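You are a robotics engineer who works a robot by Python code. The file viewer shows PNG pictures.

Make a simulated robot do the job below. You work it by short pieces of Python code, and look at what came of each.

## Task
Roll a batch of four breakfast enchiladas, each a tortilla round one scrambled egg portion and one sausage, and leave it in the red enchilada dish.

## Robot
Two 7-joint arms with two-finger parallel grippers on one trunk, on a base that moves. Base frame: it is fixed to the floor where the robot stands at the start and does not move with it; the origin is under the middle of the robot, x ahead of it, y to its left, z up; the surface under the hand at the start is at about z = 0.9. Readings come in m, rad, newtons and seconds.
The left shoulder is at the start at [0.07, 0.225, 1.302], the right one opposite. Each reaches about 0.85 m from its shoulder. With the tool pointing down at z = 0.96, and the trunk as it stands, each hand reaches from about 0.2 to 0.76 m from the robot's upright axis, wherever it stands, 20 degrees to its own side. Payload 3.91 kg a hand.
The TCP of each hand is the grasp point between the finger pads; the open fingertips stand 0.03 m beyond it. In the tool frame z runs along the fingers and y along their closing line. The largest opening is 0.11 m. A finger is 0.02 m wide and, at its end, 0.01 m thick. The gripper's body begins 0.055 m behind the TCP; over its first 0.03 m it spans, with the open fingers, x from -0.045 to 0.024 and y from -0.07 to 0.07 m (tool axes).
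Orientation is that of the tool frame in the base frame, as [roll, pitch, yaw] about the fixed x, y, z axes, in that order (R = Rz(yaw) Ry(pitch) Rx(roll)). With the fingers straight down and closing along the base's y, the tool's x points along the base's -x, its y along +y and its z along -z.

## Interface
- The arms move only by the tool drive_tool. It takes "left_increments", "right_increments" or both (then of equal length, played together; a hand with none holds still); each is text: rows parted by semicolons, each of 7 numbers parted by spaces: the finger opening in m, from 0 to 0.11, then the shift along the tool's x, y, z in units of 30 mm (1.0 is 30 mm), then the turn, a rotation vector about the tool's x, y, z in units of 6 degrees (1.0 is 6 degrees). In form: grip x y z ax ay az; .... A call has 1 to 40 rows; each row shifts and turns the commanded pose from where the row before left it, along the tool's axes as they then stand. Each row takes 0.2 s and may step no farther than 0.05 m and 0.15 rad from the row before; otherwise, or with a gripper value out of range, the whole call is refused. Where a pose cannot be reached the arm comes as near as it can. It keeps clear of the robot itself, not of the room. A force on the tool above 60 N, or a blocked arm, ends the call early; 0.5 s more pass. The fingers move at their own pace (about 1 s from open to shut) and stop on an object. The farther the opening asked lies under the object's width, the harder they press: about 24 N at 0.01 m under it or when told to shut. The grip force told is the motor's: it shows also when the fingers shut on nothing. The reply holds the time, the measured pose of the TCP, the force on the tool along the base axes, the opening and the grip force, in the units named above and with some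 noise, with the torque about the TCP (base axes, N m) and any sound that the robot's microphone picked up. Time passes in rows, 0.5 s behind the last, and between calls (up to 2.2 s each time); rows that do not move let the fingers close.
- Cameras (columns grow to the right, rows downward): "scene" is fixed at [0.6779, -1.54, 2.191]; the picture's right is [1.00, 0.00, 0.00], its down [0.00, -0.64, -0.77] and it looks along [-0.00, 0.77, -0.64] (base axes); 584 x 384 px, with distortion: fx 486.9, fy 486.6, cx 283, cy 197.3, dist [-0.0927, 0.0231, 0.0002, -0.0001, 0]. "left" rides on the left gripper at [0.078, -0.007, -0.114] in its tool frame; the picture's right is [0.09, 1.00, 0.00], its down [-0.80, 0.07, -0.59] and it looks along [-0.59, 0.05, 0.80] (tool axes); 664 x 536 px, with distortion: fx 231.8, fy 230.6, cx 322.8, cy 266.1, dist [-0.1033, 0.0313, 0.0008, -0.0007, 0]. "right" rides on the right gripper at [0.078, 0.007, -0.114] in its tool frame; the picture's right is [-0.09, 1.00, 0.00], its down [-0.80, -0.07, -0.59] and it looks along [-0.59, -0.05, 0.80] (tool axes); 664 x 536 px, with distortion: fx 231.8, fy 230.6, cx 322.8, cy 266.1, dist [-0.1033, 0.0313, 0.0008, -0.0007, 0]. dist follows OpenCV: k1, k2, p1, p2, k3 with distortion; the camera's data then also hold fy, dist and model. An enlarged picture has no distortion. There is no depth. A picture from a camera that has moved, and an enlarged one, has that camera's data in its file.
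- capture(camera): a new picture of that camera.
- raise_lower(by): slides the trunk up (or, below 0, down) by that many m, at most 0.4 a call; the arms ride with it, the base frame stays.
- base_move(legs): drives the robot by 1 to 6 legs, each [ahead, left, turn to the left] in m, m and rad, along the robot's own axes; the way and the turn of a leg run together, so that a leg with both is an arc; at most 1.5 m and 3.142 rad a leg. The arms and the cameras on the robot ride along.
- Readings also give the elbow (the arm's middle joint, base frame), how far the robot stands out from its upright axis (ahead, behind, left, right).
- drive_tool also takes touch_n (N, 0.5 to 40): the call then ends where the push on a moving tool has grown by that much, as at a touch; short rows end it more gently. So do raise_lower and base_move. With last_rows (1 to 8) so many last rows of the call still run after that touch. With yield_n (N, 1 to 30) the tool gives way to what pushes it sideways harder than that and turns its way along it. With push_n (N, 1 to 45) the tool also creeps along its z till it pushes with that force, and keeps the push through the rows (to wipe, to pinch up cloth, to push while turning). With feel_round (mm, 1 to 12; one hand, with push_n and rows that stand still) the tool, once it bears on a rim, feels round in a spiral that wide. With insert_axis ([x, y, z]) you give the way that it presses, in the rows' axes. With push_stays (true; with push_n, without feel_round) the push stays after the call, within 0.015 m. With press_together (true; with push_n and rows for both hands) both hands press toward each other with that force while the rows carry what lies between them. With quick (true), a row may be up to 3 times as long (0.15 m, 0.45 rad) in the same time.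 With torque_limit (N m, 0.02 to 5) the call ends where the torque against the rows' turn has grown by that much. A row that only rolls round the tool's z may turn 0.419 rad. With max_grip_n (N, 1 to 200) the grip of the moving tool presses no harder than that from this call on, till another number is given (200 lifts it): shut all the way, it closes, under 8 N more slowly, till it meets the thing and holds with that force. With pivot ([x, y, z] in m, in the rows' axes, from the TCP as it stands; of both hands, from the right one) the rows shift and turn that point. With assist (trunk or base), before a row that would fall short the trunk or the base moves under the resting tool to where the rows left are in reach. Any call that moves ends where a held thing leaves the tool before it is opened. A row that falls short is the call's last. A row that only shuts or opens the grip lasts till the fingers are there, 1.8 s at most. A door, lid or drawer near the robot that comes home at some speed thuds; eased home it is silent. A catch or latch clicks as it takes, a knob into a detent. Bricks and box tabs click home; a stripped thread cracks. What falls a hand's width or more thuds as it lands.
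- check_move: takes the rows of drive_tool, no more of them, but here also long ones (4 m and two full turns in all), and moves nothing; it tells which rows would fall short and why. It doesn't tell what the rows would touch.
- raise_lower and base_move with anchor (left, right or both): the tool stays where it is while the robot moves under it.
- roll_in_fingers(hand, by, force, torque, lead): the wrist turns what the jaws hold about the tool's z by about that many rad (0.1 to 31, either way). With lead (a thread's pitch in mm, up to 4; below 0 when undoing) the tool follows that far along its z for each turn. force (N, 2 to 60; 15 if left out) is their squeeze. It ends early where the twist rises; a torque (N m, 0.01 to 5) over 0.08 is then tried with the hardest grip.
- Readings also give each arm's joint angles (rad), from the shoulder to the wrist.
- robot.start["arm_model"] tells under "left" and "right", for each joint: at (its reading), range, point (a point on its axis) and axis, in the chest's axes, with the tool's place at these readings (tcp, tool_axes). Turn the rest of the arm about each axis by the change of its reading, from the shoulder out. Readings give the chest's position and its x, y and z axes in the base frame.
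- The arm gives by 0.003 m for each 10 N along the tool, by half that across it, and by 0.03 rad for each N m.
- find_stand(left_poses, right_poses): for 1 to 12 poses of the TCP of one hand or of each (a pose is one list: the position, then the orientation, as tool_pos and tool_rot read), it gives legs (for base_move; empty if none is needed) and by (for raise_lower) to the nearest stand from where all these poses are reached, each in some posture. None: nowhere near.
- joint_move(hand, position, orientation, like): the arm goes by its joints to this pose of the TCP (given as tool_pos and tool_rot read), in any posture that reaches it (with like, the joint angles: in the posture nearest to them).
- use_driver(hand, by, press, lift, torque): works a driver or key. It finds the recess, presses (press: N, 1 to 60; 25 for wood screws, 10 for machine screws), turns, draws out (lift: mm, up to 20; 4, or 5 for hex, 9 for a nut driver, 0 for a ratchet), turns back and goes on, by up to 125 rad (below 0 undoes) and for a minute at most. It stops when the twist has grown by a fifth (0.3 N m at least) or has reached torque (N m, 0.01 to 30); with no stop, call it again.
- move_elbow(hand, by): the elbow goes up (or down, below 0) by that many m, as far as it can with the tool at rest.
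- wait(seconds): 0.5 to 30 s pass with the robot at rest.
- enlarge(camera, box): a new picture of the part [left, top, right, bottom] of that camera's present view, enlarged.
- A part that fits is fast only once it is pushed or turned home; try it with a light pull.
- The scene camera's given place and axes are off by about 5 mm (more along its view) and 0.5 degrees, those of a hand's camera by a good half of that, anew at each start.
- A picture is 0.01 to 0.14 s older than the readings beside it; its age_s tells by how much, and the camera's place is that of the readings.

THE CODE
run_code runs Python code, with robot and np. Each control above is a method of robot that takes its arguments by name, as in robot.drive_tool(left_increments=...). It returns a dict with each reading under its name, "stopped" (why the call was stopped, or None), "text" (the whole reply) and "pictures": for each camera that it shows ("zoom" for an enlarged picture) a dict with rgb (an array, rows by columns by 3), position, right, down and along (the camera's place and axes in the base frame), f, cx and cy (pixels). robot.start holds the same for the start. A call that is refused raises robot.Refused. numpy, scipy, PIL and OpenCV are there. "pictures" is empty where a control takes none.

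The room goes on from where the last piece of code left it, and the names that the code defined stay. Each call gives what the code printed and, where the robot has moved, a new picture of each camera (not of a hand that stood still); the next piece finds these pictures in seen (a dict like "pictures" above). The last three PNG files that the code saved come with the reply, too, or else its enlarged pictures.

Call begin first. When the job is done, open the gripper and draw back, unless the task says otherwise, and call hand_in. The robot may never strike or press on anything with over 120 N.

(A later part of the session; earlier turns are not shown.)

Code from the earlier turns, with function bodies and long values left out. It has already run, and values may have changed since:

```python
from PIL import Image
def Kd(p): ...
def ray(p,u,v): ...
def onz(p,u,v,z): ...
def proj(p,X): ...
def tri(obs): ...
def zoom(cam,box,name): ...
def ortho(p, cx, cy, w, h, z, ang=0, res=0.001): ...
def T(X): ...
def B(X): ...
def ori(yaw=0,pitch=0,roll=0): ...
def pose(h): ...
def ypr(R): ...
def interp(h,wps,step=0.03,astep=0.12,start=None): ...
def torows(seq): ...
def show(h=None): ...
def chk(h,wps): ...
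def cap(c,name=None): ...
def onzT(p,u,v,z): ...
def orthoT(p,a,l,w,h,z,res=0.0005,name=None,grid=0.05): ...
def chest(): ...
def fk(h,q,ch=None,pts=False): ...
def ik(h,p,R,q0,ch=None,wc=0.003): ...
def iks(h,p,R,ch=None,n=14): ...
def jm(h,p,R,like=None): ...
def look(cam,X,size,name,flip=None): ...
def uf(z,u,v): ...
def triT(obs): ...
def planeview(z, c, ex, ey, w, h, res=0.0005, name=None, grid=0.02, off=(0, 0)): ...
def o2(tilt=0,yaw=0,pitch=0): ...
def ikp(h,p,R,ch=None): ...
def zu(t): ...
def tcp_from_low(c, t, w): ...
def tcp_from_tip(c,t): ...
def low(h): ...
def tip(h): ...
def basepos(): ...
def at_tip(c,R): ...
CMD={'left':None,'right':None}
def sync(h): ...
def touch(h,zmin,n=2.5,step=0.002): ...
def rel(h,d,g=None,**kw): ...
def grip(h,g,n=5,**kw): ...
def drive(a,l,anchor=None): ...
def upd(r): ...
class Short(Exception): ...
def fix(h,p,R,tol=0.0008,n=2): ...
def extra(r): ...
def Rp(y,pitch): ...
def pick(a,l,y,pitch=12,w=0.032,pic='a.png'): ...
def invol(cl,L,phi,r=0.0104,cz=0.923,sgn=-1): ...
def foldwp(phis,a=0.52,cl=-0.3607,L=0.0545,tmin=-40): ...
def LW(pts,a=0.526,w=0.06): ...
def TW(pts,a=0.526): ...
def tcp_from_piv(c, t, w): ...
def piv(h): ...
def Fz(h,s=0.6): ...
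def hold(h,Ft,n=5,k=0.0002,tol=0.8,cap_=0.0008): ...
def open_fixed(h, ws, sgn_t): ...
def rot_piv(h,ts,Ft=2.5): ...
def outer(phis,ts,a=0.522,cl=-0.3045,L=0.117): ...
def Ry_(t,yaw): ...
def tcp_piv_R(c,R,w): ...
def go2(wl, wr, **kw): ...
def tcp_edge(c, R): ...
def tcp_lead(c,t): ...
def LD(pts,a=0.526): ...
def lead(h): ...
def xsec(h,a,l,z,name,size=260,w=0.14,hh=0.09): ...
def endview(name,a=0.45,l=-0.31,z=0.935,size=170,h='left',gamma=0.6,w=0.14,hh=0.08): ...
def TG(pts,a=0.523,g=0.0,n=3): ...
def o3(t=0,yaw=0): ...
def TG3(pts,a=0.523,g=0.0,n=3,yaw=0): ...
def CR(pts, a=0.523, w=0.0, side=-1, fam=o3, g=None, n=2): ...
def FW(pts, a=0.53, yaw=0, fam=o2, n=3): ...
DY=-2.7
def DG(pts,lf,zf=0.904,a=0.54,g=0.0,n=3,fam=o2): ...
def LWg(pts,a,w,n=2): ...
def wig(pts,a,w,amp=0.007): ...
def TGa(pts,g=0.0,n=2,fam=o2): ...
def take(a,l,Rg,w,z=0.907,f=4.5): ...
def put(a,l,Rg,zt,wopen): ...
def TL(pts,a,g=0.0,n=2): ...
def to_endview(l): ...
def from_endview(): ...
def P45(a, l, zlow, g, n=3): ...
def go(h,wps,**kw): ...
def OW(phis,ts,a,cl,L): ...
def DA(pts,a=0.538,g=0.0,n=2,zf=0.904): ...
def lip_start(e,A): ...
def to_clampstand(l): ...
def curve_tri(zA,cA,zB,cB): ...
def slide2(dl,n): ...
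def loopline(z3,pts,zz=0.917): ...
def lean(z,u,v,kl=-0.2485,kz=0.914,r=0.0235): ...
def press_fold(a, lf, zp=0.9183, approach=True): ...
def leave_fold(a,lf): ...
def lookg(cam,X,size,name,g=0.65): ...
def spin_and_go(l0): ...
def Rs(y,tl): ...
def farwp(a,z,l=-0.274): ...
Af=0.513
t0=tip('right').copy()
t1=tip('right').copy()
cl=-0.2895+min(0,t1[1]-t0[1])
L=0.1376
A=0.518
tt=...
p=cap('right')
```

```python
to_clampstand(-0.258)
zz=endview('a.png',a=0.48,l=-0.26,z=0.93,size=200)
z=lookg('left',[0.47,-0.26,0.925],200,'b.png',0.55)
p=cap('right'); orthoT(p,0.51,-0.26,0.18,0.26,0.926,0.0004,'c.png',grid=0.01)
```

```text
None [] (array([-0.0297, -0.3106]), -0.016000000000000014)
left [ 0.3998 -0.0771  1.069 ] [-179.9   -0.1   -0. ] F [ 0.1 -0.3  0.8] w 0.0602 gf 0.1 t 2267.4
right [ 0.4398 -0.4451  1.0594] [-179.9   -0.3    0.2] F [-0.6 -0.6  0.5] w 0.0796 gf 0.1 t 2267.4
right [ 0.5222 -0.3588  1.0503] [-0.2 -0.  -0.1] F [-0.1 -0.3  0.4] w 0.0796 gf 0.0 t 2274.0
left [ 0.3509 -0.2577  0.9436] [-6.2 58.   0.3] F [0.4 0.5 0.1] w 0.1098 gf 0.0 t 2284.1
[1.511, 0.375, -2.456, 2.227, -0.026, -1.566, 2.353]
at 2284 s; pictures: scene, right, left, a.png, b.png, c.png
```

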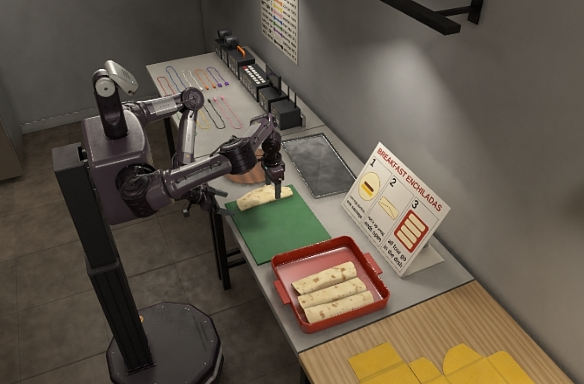

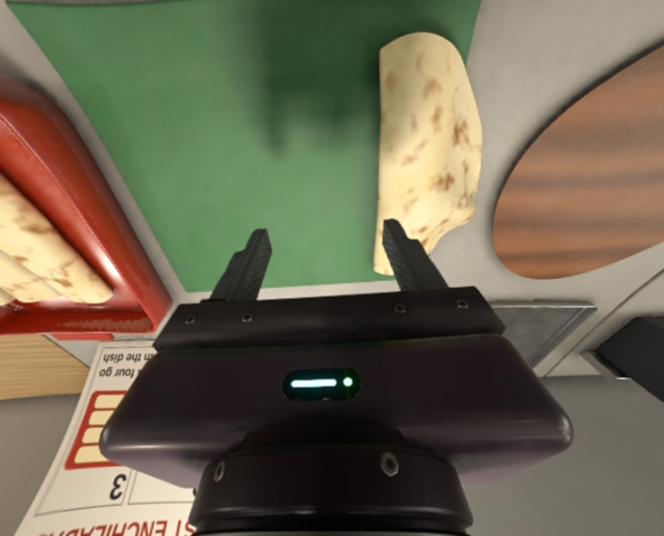

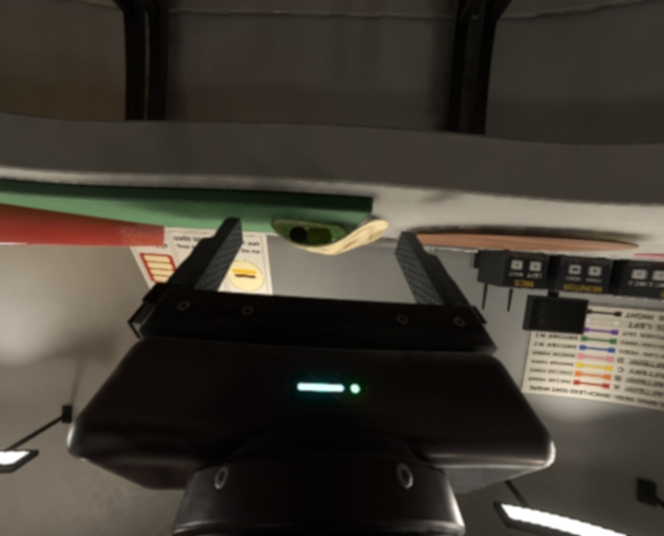

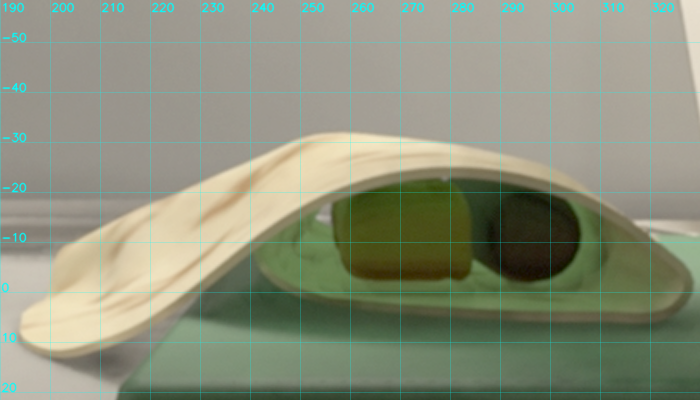

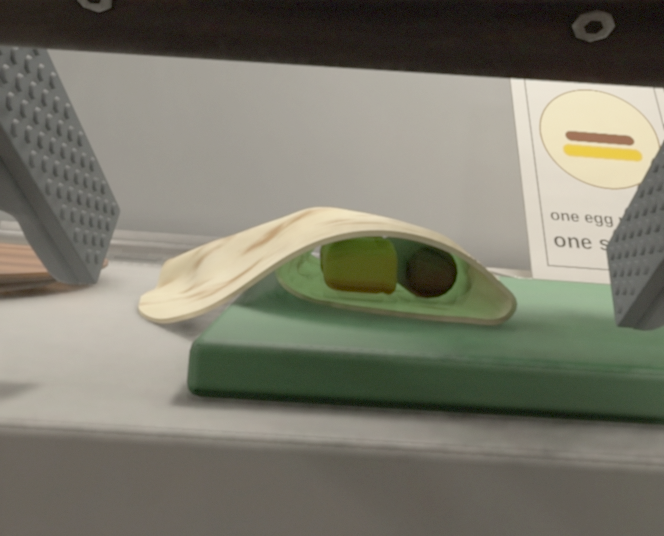

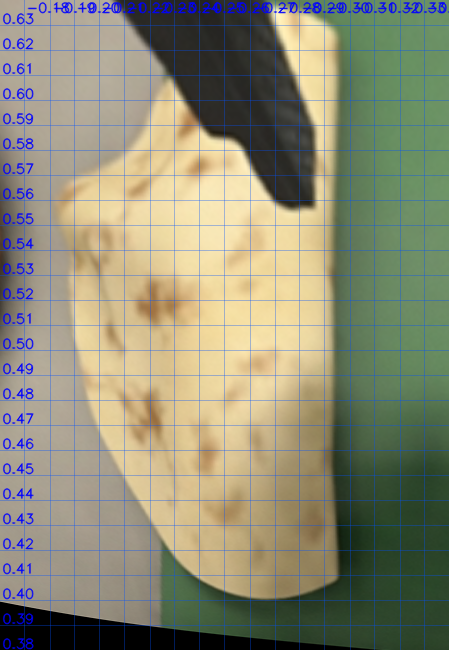

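```python
Ac=0.513
go('right',FW([(-0.233,0.975,-0.313,0.975),(-0.233,0.949,-0.313,0.949)],a=Ac,fam=o3),step=0.02)
w=FW([(-0.233,0.949,-0.313,0.949)],a=Ac,fam=o3)[0]; fix('right',w[0],w[1])
go('right',FW([(-0.233,0.930,-0.313,0.930),(-0.234,0.920,-0.313,0.920)],a=Ac,fam=o3),step=0.003,touch_n=4)
print(tip('right'))
zz=endview('a.png',a=0.50,l=-0.265,z=0.93,size=200)
CMD['right']=None
go('right',FW([(-0.235,0.9185,-0.312,0.9185),(-0.240,0.9185,-0.310,0.9185),(-0.245,0.9185,-0.3075,0.9185),(-0.249,0.9185,-0.306,0.9185)],a=Ac,fam=o3,n=4),step=0.002)
print(tip('right'))
zz=endview('b.png',a=0.50,l=-0.265,z=0.93,size=200)
z=lookg('right',[Ac,-0.265,0.925],300,'c.png',0.8)
```

```text
right [ 0.5136 -0.2723  0.9792] [-0.1 -0.1 -0.1] F [0.9 0.  0.6] w 0.0796 gf 0.1 t 2286.7
right [ 0.5138 -0.2741  0.9511] [ 0.  -0.   0.1] F [0.6 0.1 0.9] w 0.0796 gf 0.2 t 2291.7
[ 0.5138 -0.274   0.9211]
right [ 0.5122 -0.277   0.9484] [-0.1  0.2  0. ] F [ 1.4 -0.2 -0.1] w 0.0571 gf 0.5 t 2297.3
[ 0.5123 -0.277   0.9184]
at 2297 s; pictures: scene, right, a.png, b.png, c.png
```

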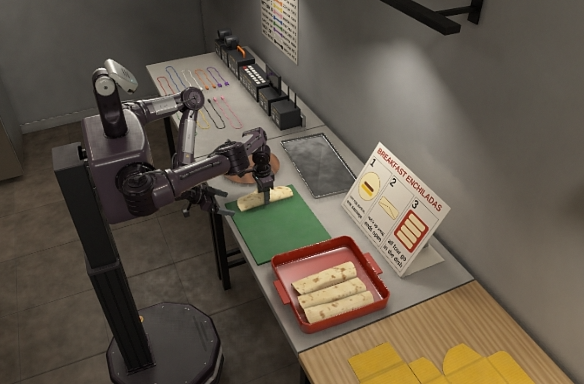

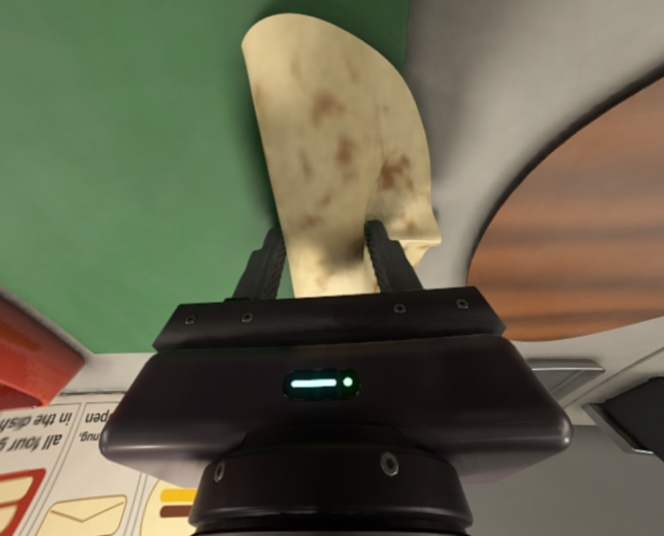

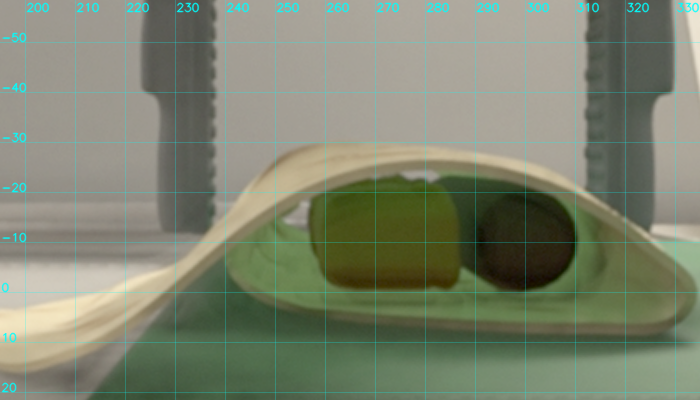

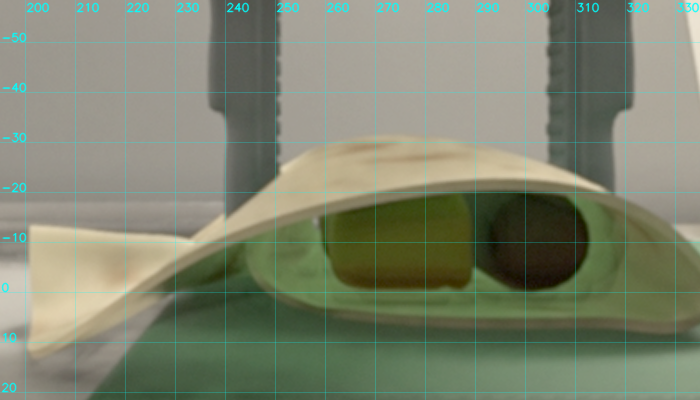

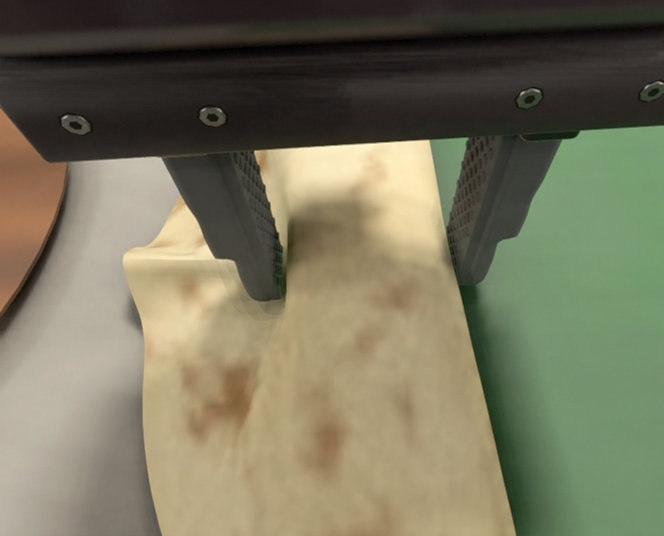

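```python
grip('right',0.0,n=10,max_grip_n=6)
CMD['right']=None
rel('right',[0,0,0.012],g=0.0,step=0.002)
zz=endview('b.png',a=0.50,l=-0.275,z=0.935,size=200)
z=lookg('right',[Ac,-0.275,0.935],300,'c.png',0.8)
```

```text
right [ 0.5121 -0.2767  0.948 ] [-0.1  0.1  0.1] F [1.1 0.2 2.8] w 0.0515 gf 5.0 t 2300.2
right [ 0.5133 -0.2766  0.9596] [-0.1  0.1 -0. ] F [-0.2  0.4 -1.2] w 0.0512 gf 5.1 t 2302.3
at 2302 s; pictures: scene, right, b.png, c.png
```

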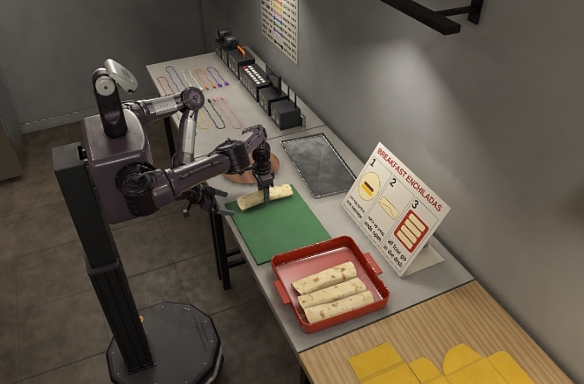

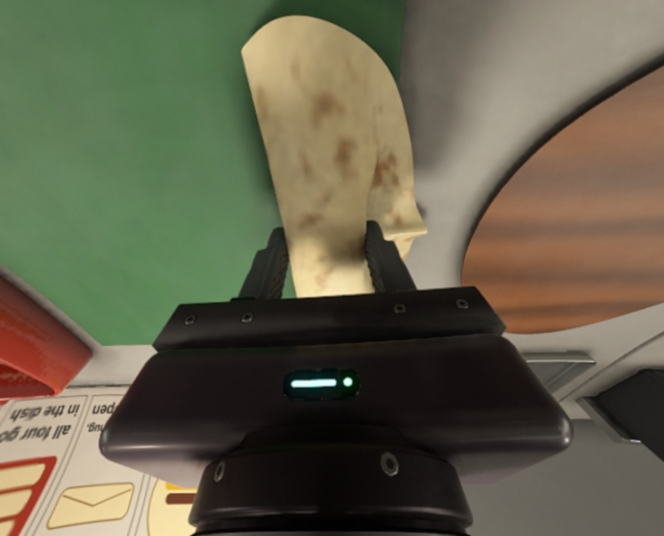

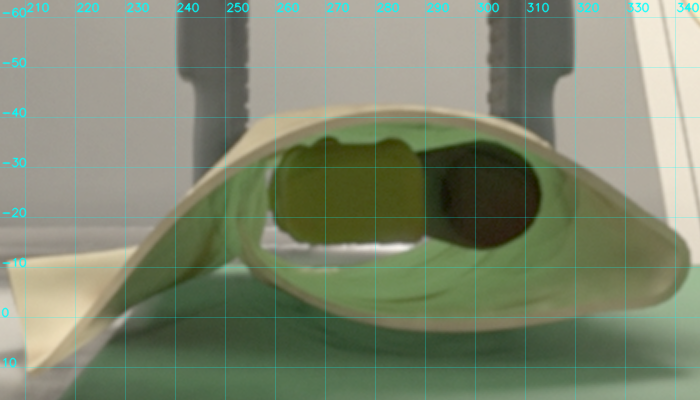

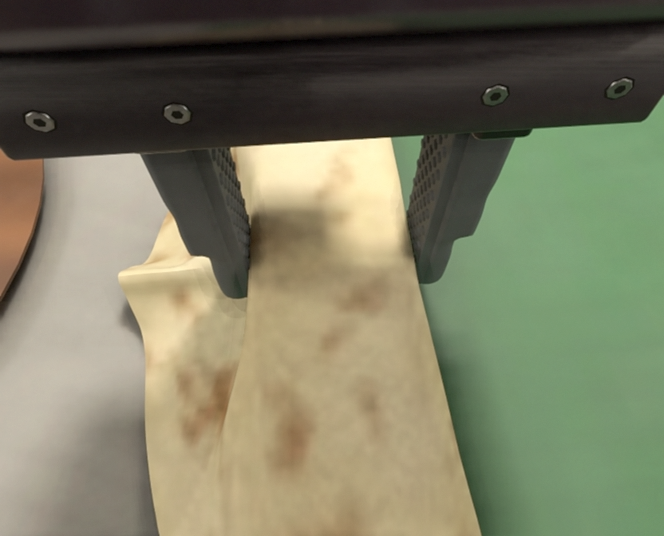

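```python
go('right',[(np.array([Ac,-0.2767,0.99]),o3(0),0.0,3),(np.array([Ac,-0.2767,1.025]),o3(0),0.0,3)],step=0.006)
z3=look('scene',[0.515,-0.28,0.98],110,'b.png')
spin_and_go(-0.28)
z3=look('scene',[0.53,-0.29,1.0],130,'c.png')
```

```text
right [ 0.5126 -0.2788  1.0244] [ 0.   0.1 -0. ] F [-0.1  0.  -1.9] w 0.0512 gf 5.1 t 2304.9
right [ 0.5318 -0.2812  1.0387] [-179.7    0.1   -0.1] F [ 0.6  0.4 -2.3] w 0.0516 gf 5.1 t 2313.3
right [ 0.5391 -0.2855  1.0383] [-179.9    0.2  -19.9] F [ 0.6  0.3 -1.1] w 0.0514 gf 5.2 t 2315.5
Traceback (most recent call last):
  File "code297", line 3, in <module>
    spin_and_go(-0.28)
    ~~~~~~~~~~~^^^^^^^
  File "code263", line 6, in spin_and_go
    go('left',[(np.array([0.35,l,0.975]),ori(-8,55),0.11,2),(np.array([0.355,lb+0.10,1.0]),ori(-15,48),0.11,2),(np.array([0.38,lb+0.16,1.04]),ori(-20,48),0.11,2)])
    ~~^^^^^^^^^^^^^^^^^^^^^^^^^^^^^^^^^^^^^^^^^^^^^^^^^^^^^^^^^^^^^^^^^^^^^^^^^^^^^^^^^^^^^^^^^^^^^^^^^^^^^^^^^^^^^^^^^^^^^^^^^^^^^^^^^^^^^^^^^^^^^^^^^^^^^^^^^^^^^
  File "code167", line 8, in go
    return _go(h,wps,**kw)
  File "code38", line 20, in go
    CMD[h]=seq[i][:2]; raise Short(c)
                       ^^^^^^^^^^^^^^
Short: left hand would fall short: row 7 (row 7: joint 4 at its end (1 is at the shoulder); short by 0.025 m and 0.035 rad; another posture of the arm reaches the last pose; with assist the robot looks for a place from which the rows are in reach)
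at 2316 s; pictures: scene, right, b.png
```

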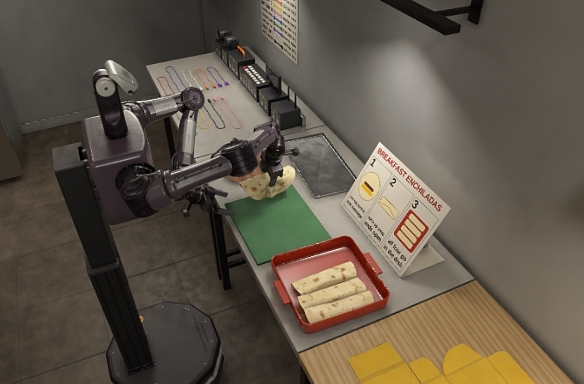

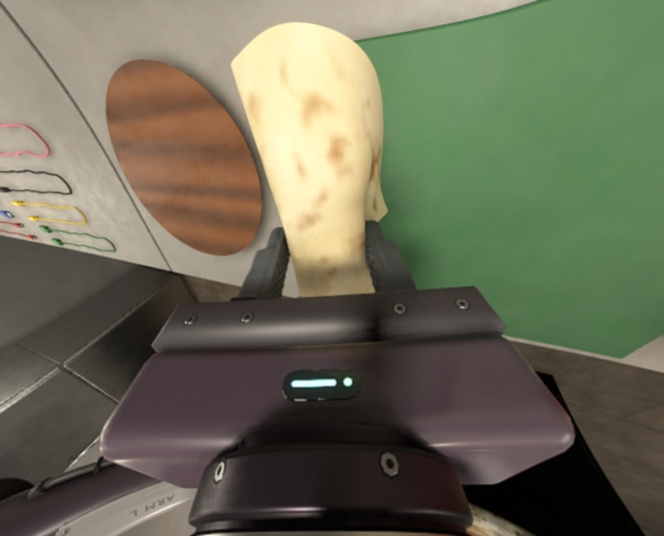

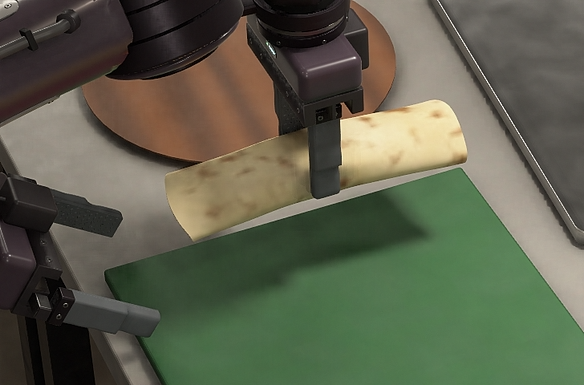

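```python
lb=basepos()[0][1]; l_=pose('left')[0][1]
CMD['left']=None
go('left',[(np.array([0.355,l_,0.975]),ori(-8,55),0.11,2),(np.array([0.372,lb+0.11,1.0]),ori(-15,48),0.11,2),(np.array([0.395,lb+0.18,1.04]),ori(-20,48),0.11,2)])
drive(-0.036,-0.575)
print(tip('right'))
z=lookg('left',[0.53,-0.60,0.97],260,'a.png',0.6)
z3=look('scene',[0.54,-0.68,0.95],170,'c.png')
```

```text
left [ 0.3939 -0.1308  1.0405] [-19.8  47.7  -0.4] F [-0.2 -0.8  0. ] w 0.1098 gf 0.0 t 2318.3
None [] (array([-0.0395, -0.5759]), -0.017000000000000015)
left [ 0.3867 -0.3952  1.0399] [-19.9  47.7  -0.4] F [-0.3 -0.3  0.1] w 0.1098 gf 0.1 t 2328.0
right [ 0.5334 -0.5514  1.0391] [-179.9    0.1  -19.9] F [-0.9  0.4 -1. ] w 0.0511 gf 5.0 t 2328.0
[ 0.5333 -0.5411  1.0109]
at 2328 s; pictures: scene, right, left, a.png, c.png
```

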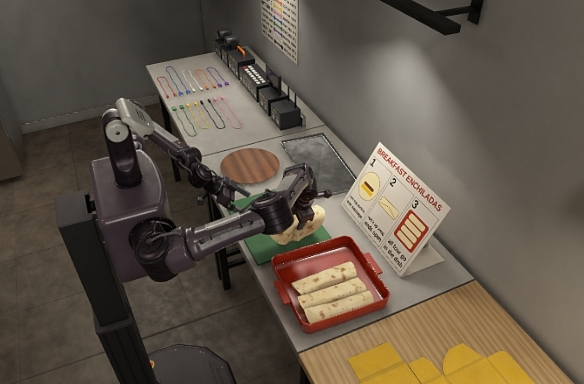

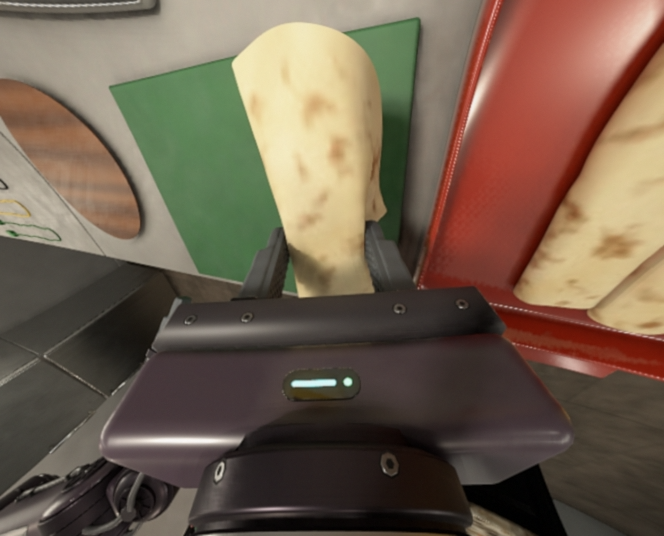

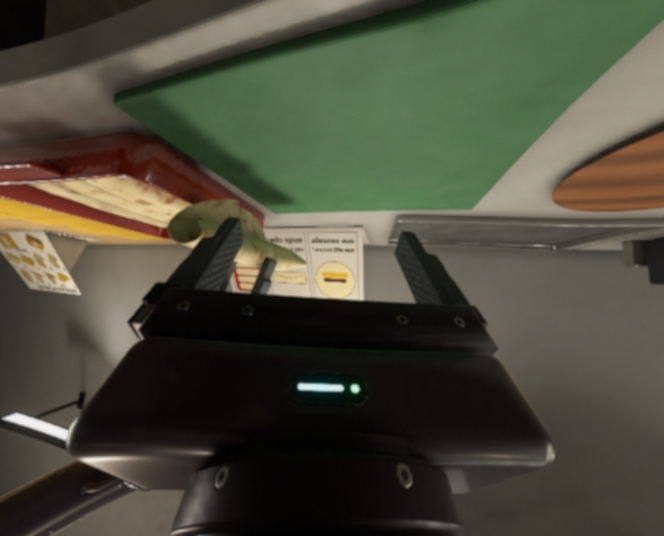

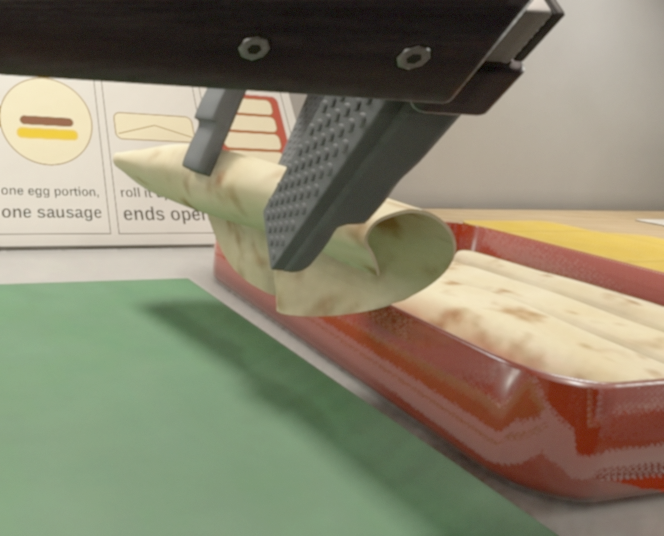

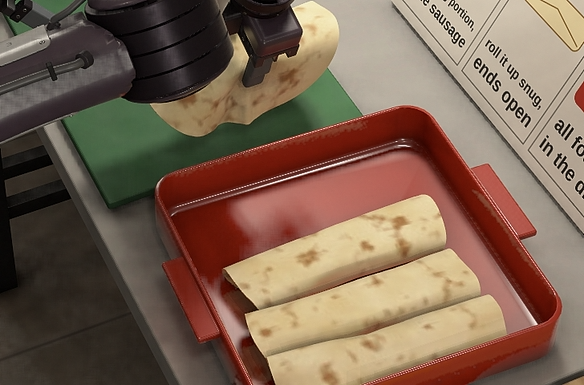

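```python
go('right',DA([(-0.57,0.992,20),(-0.61,0.985,20)]),step=0.006,touch_n=5)
go('left',[(np.array([0.385,-0.43,1.05]),ori(-38,42),0.11,2),(np.array([0.38,-0.46,1.07]),ori(-38,36),0.11,2)])
go('right',DA([(-0.635,0.983,20)]),step=0.004,touch_n=5)
z=lookg('left',[0.53,-0.63,0.96],200,'a.png',0.6)
go('right',DA([(-0.650,0.981,20),(-0.656,0.968,20)]),step=0.003,touch_n=4)
z=lookg('left',[0.53,-0.65,0.95],200,'b.png',0.6)
z3=look('scene',[0.54,-0.67,0.95],120,'c.png')
```

```text
right [ 0.5368 -0.6191  1.0121] [177.2   0.2 -19.9] F [ 0.4  0.  -1.2] w 0.0511 gf 4.6 t 2332.2
left [ 0.3807 -0.4603  1.0702] [-38.   36.3   0.3] F [-1.5  0.9  0.1] w 0.1098 gf 0.2 t 2334.3
right [ 0.5376 -0.646   1.0119] [177.2   0.2 -19.9] F [ 0.7  0.8 -2.6] w 0.0511 gf 4.5 t 2336.4
right [ 0.5362 -0.6661  0.9958] [177.2   0.3 -19.9] F [-1.  -0.1 -1.5] w 0.0511 gf 4.2 t 2340.1
at 2340 s; pictures: scene, right, left, a.png, b.png, c.png
```

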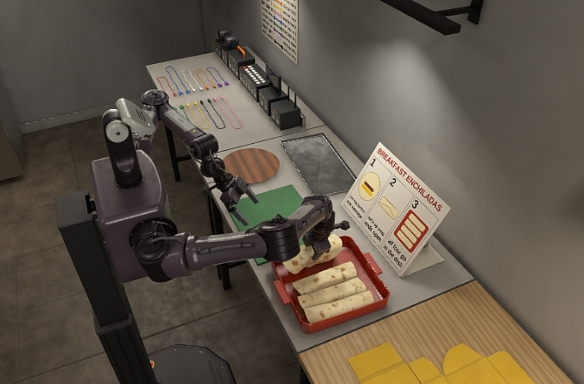

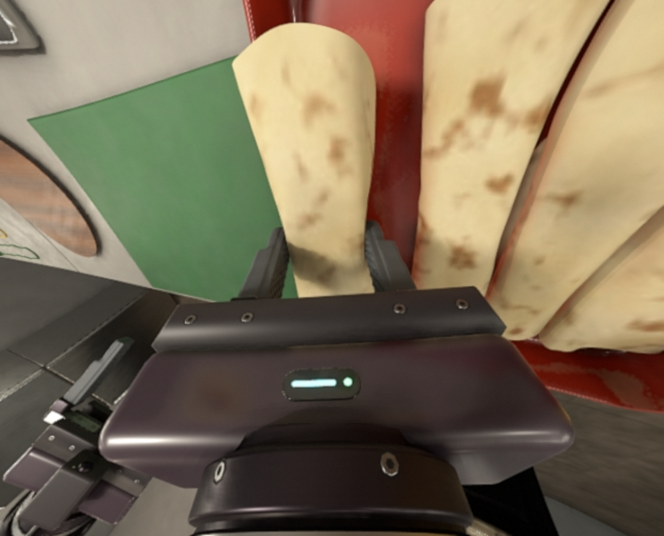

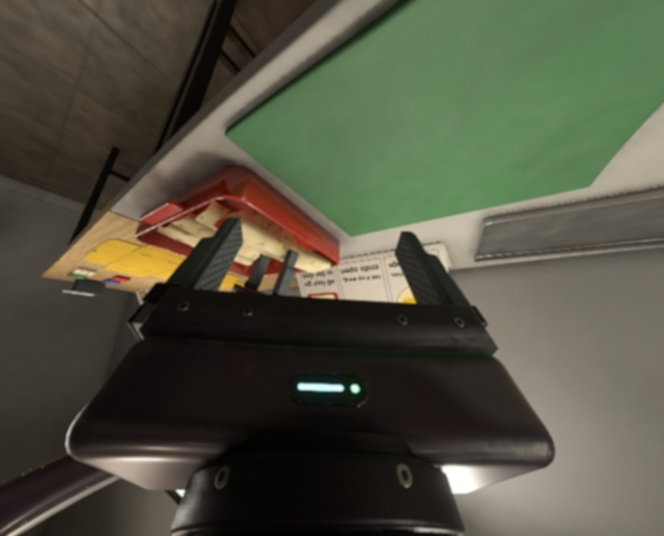

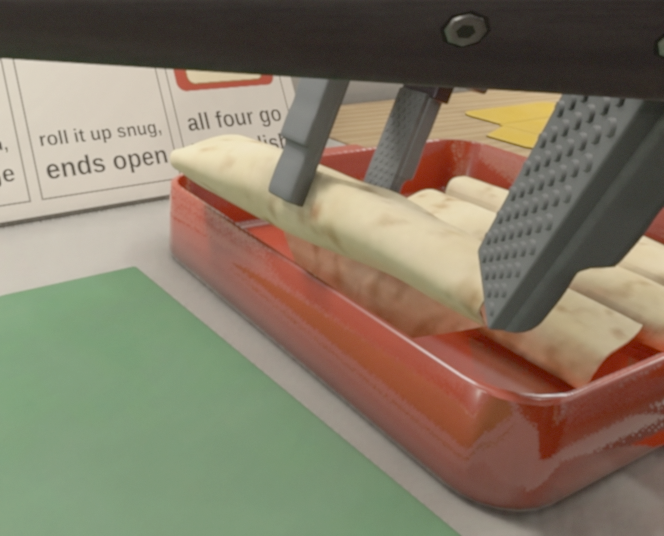

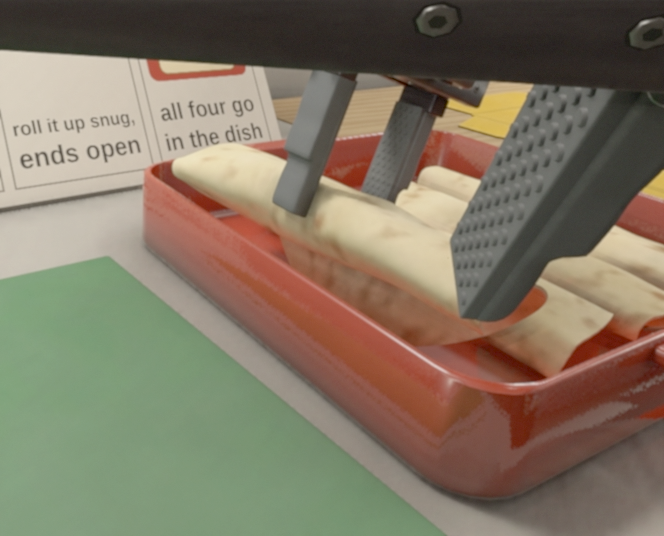

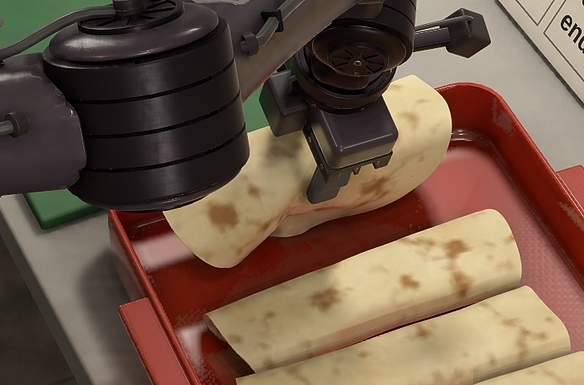

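```python
go('right',DA([(-0.663,0.956,20),(-0.671,0.943,19)]),step=0.003,touch_n=4)
z=lookg('left',[0.53,-0.66,0.94],200,'a.png',0.6)
z3=look('scene',[0.54,-0.68,0.94],120,'b.png')
go('right',DA([(-0.678,0.933,15)]),step=0.003,astep=0.04,touch_n=4)
z3=look('scene',[0.54,-0.68,0.94],120,'c.png')
```

```text
right [ 0.5357 -0.6804  0.9712] [177.2  -0.  -19.1] F [ 0.5  0.9 -2.4] w 0.0511 gf 5.0 t 2342.7
right [ 0.5364 -0.6858  0.9619] [177.3  -0.2 -15.2] F [-0.6 -0.4 -1.1] w 0.0511 gf 4.8 t 2344.0
at 2344 s; pictures: scene, right, a.png, b.png, c.png
```

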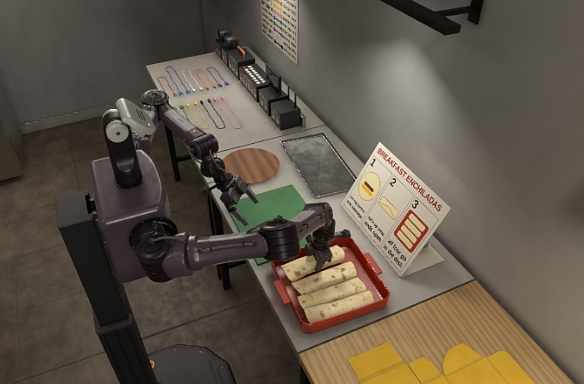

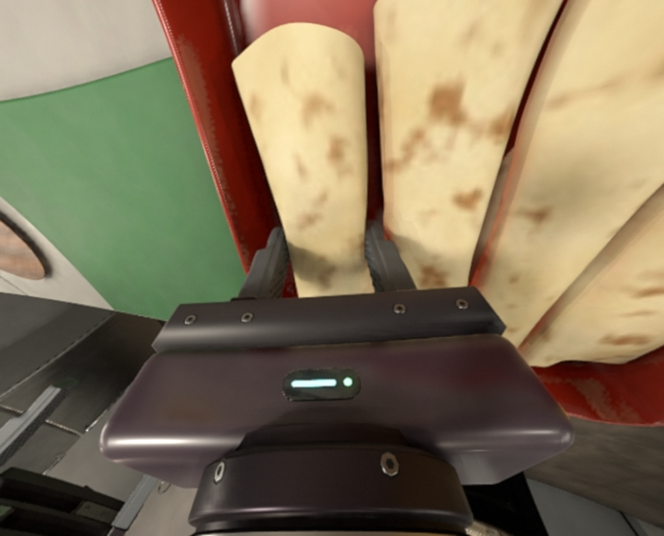

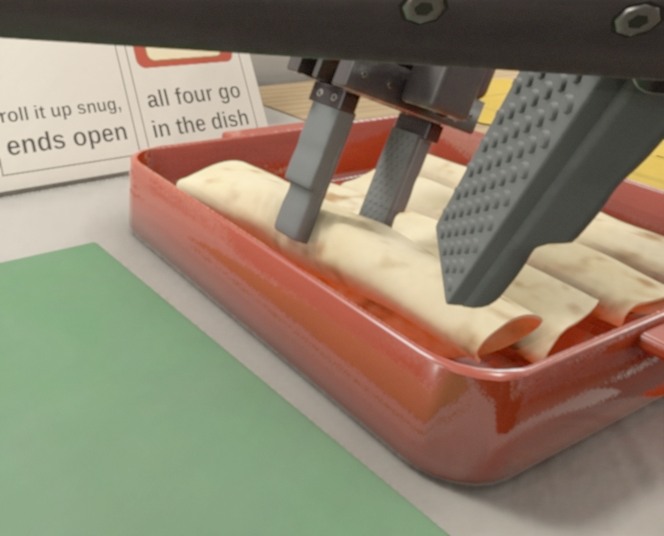

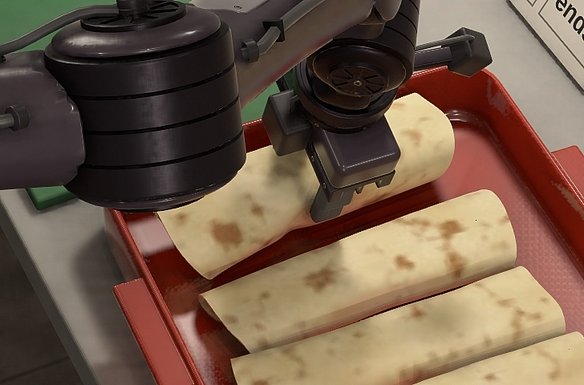

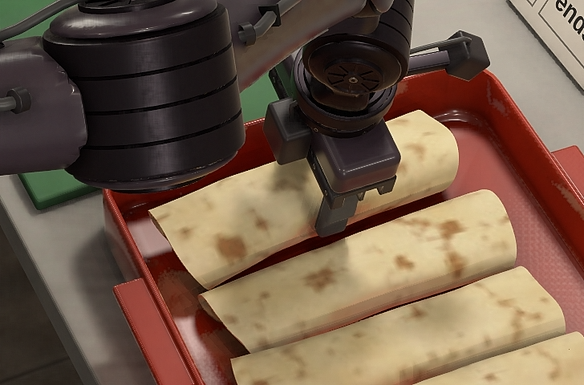

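```python
lf=-0.6845
go('right',DA([(lf+0.002,0.924,8),(lf,0.918,2),(lf,0.9145,0)]),step=0.002,astep=0.04,touch_n=4)
print(tip('right'))
z=lookg('left',[0.53,-0.67,0.93],170,'b.png',0.6)
z3=look('scene',[0.54,-0.70,0.93],120,'c.png')
```

```text
touch: stopped in row 10  []
right [ 0.5375 -0.685   0.9463] [177.3  -0.   -0.1] F [-0.1 -0.1  1. ] w 0.0511 gf 4.5 t 2347.2
[ 0.5375 -0.6849  0.9163]
at 2347 s; pictures: scene, right, b.png, c.png
```

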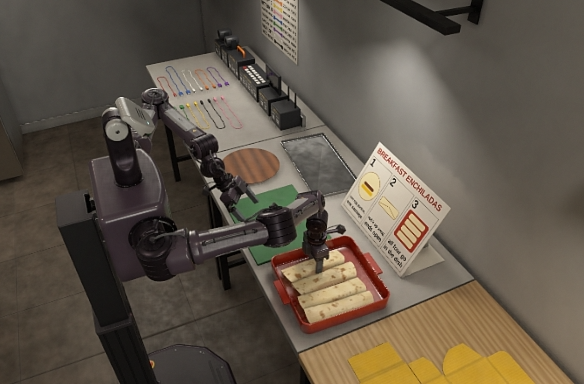

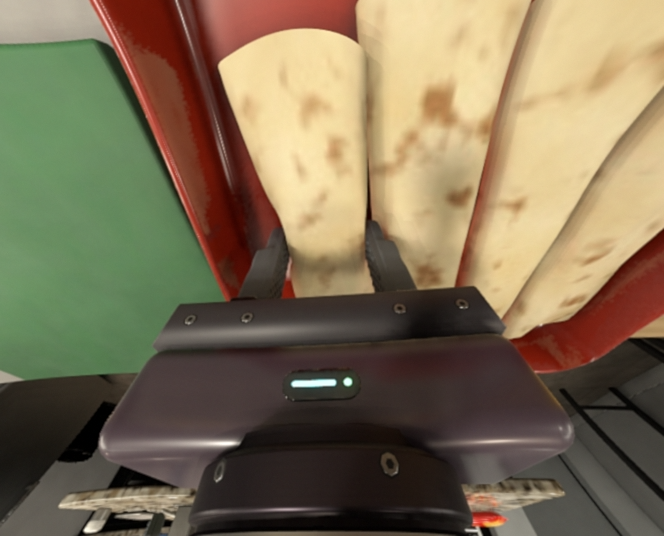

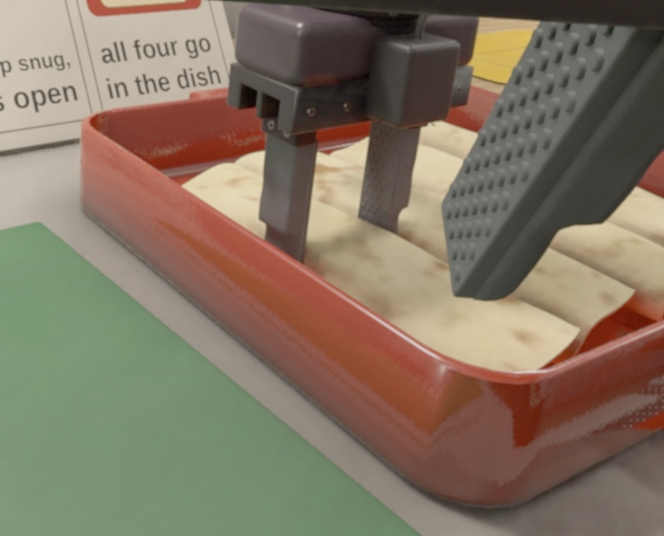

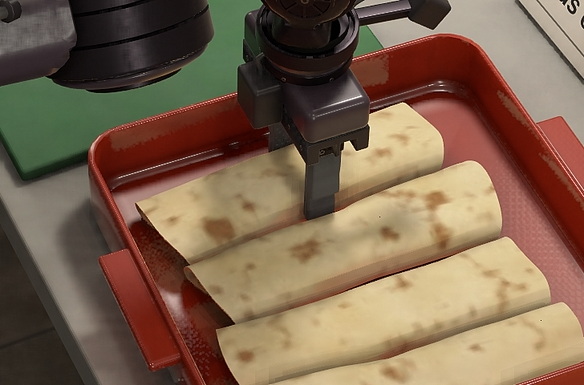

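```python
CMD['right']=None
go('right',DG([(0.0005,0.0123,0)],lf,a=0.538,g=0.056,n=4),max_grip_n=200)
go('right',DG([(0.0035,0.0125,0)],lf,a=0.538,g=0.063,n=4))
go('right',DG([(0.0055,0.0125,0)],lf,a=0.538,g=0.068,n=4))
go('right',DG([(0.0055,0.045,0),(0.0055,0.09,0)],lf,a=0.538,g=0.068,n=4),step=0.004)
go('right',[(np.array([0.54,-0.76,1.10]),o2(0,DY),0.11,2)])
p=cap('right'); orthoT(p,0.54,-0.77,0.36,0.34,0.925,0.0005,'b.png',grid=0.02)
z3=look('scene',[0.54,-0.76,0.93],130,'c.png')
z=lookg('left',[0.50,-0.72,0.93],170,'a.png',0.6)
```

```text
right [ 0.5379 -0.685   0.9455] [177.3   0.1   0. ] F [ 0.3  0.3 -0.7] w 0.0561 gf 0.0 t 2349.0
right [ 0.538  -0.6799  0.9462] [177.3   0.1   0. ] F [ 0.5 -0.9  0.6] w 0.0631 gf 0.1 t 2350.3
right [ 0.5382 -0.6777  0.9449] [177.3   0.1   0.1] F [ 0.6 -0.5 -0.2] w 0.0683 gf 0.1 t 2351.7
right [ 0.5373 -0.6774  1.0232] [177.2  -0.1   0.1] F [ 0.2  0.5 -0.6] w 0.0683 gf 0.1 t 2356.4
right [ 0.5389 -0.76    1.099 ] [177.3  -0.1  -0.3] F [ 0.2 -0.1 -0.3] w 0.11 gf 0.0 t 2357.8
at 2358 s; pictures: scene, right, b.png, c.png, a.png
```

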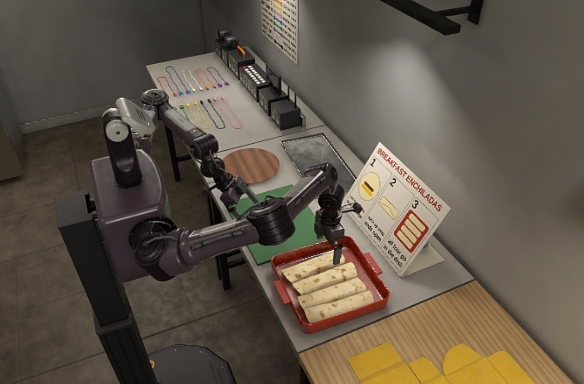

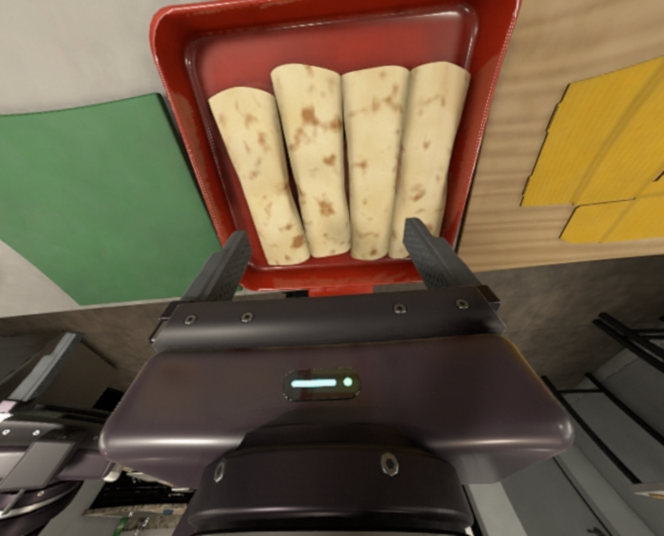

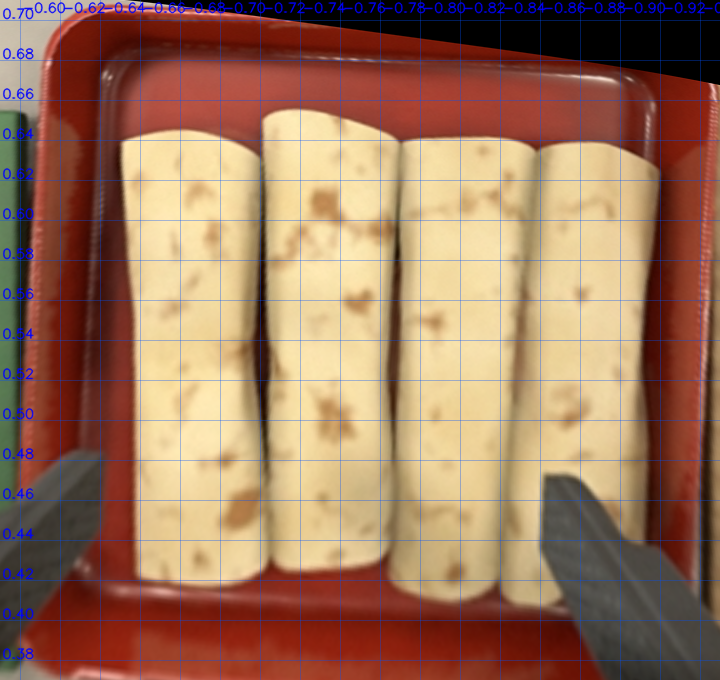

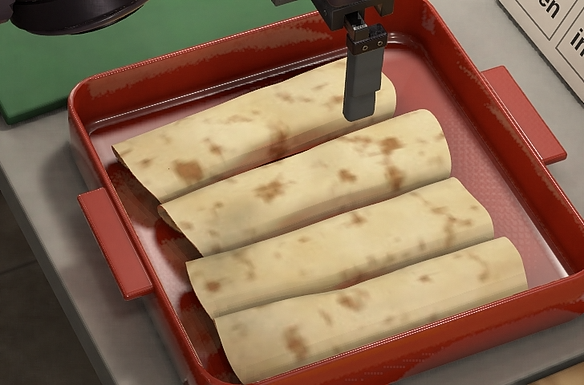

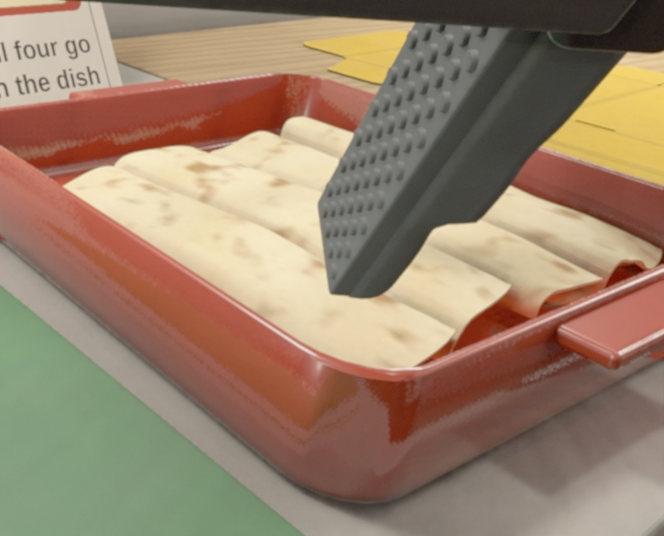

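```python
go('right',[(np.array([0.49,-0.715,1.04]),o2(0,DY),0.11,2)])
z=lookg('right',[0.53,-0.71,0.92],260,'a.png',0.7)
go('right',[(np.array([0.62,-0.75,1.06]),o2(0,DY,-20),0.11,2)])
z=lookg('right',[0.63,-0.76,0.92],420,'b.png',0.7)
upd(robot.wait(seconds=15))
z=lookg('right',[0.63,-0.76,0.92],420,'c.png',0.7)
```

```text
right [ 0.4872 -0.7161  1.0365] [177.3  -0.1  -0.3] F [ 0.2 -0.8  0. ] w 0.11 gf 0.1 t 2359.2
Traceback (most recent call last):
  File "code303", line 3, in <module>
    go('right',[(np.array([0.62,-0.75,1.06]),o2(0,DY,-20),0.11,2)])
    ~~^^^^^^^^^^^^^^^^^^^^^^^^^^^^^^^^^^^^^^^^^^^^^^^^^^^^^^^^^^^^^
  File "code167", line 8, in go
    return _go(h,wps,**kw)
  File "code38", line 20, in go
    CMD[h]=seq[i][:2]; raise Short(c)
                       ^^^^^^^^^^^^^^
Short: right hand would fall short: row 4, 5 (row 4: joint 3 at its end (1 is at the shoulder); short by 0.023 m and 0.052 rad; another posture of the arm reaches the last pose; with assist the robot looks for a place from which the rows are in reach)
at 2359 s; pictures: scene, right, a.png
```

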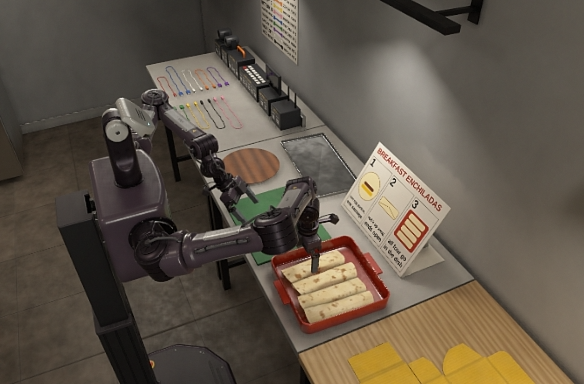

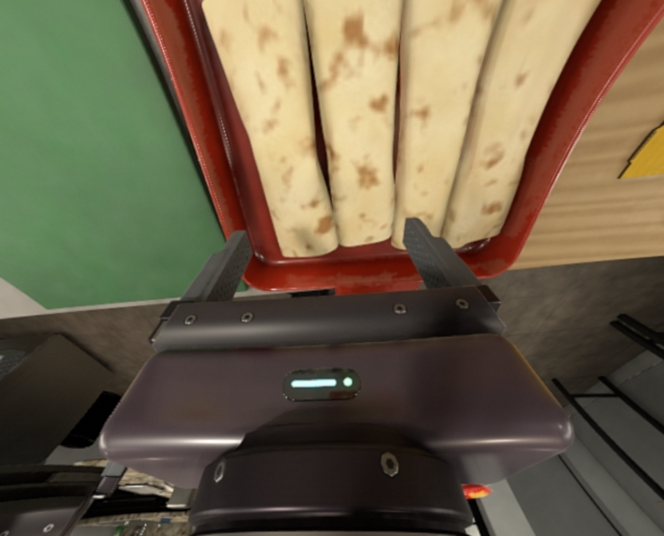

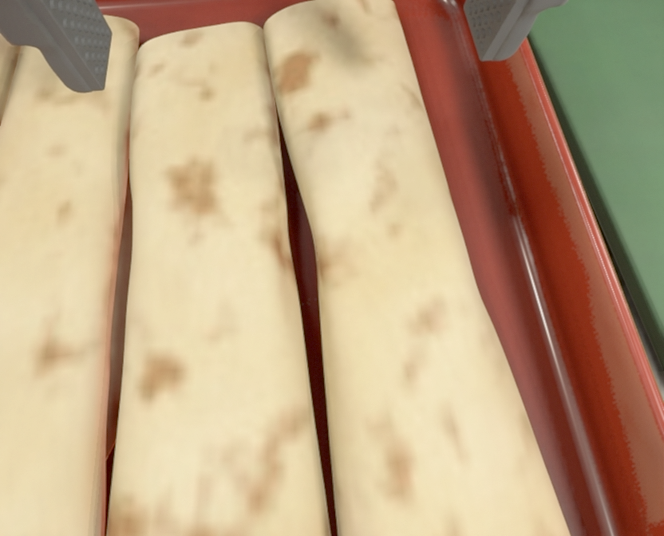

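```python
CMD['right']=None
go('right',[(np.array([0.50,-0.76,1.12]),o2(0,DY),0.11,2)])
p0=cap('right'); i0=orthoT(p0,0.53,-0.77,0.34,0.30,0.925,0.0006,None,grid=0)
upd(robot.wait(seconds=15))
p1=cap('right'); i1=orthoT(p1,0.53,-0.77,0.34,0.30,0.925,0.0006,None,grid=0)
Image.fromarray(np.hstack([i0,i1])).save('a.png')
go('right',[(np.array([0.38,-0.82,1.15]),o2(0),0.11,2)])
go('left',[(np.array([0.39,-0.38,1.12]),ori(-20,30),0.11,2)])
z3=look('scene',[0.54,-0.76,0.93],130,'b.png')
z3=look('scene',[0.65,-0.35,0.93],280,'c.png')
show()
```

```text
right [ 0.5018 -0.7583  1.1227] [177.3  -0.1  -0.1] F [-0.   0.4  0.5] w 0.11 gf 0.1 t 2361.1
right [ 0.3826 -0.8206  1.1519] [179.5  -0.    0.1] F [ 0.1 -0.2  0.3] w 0.11 gf 0.1 t 2377.6
left [ 0.3887 -0.3812  1.1214] [-20.   29.9  -0. ] F [ 0.5 -0.4  0.7] w 0.1098 gf 0.2 t 2378.9
left [ 0.3887 -0.3812  1.1214] [-20.   29.9  -0. ] F [ 0.5 -0.4  0.7] w 0.1098 gf 0.2 t 2378.9
right [ 0.3807 -0.8216  1.1516] [179.5  -0.    0.1] F [-0.1 -0.8  0. ] w 0.11 gf 0.0 t 2378.9
at 2379 s; pictures: scene, right, left, a.png, b.png, c.png
```

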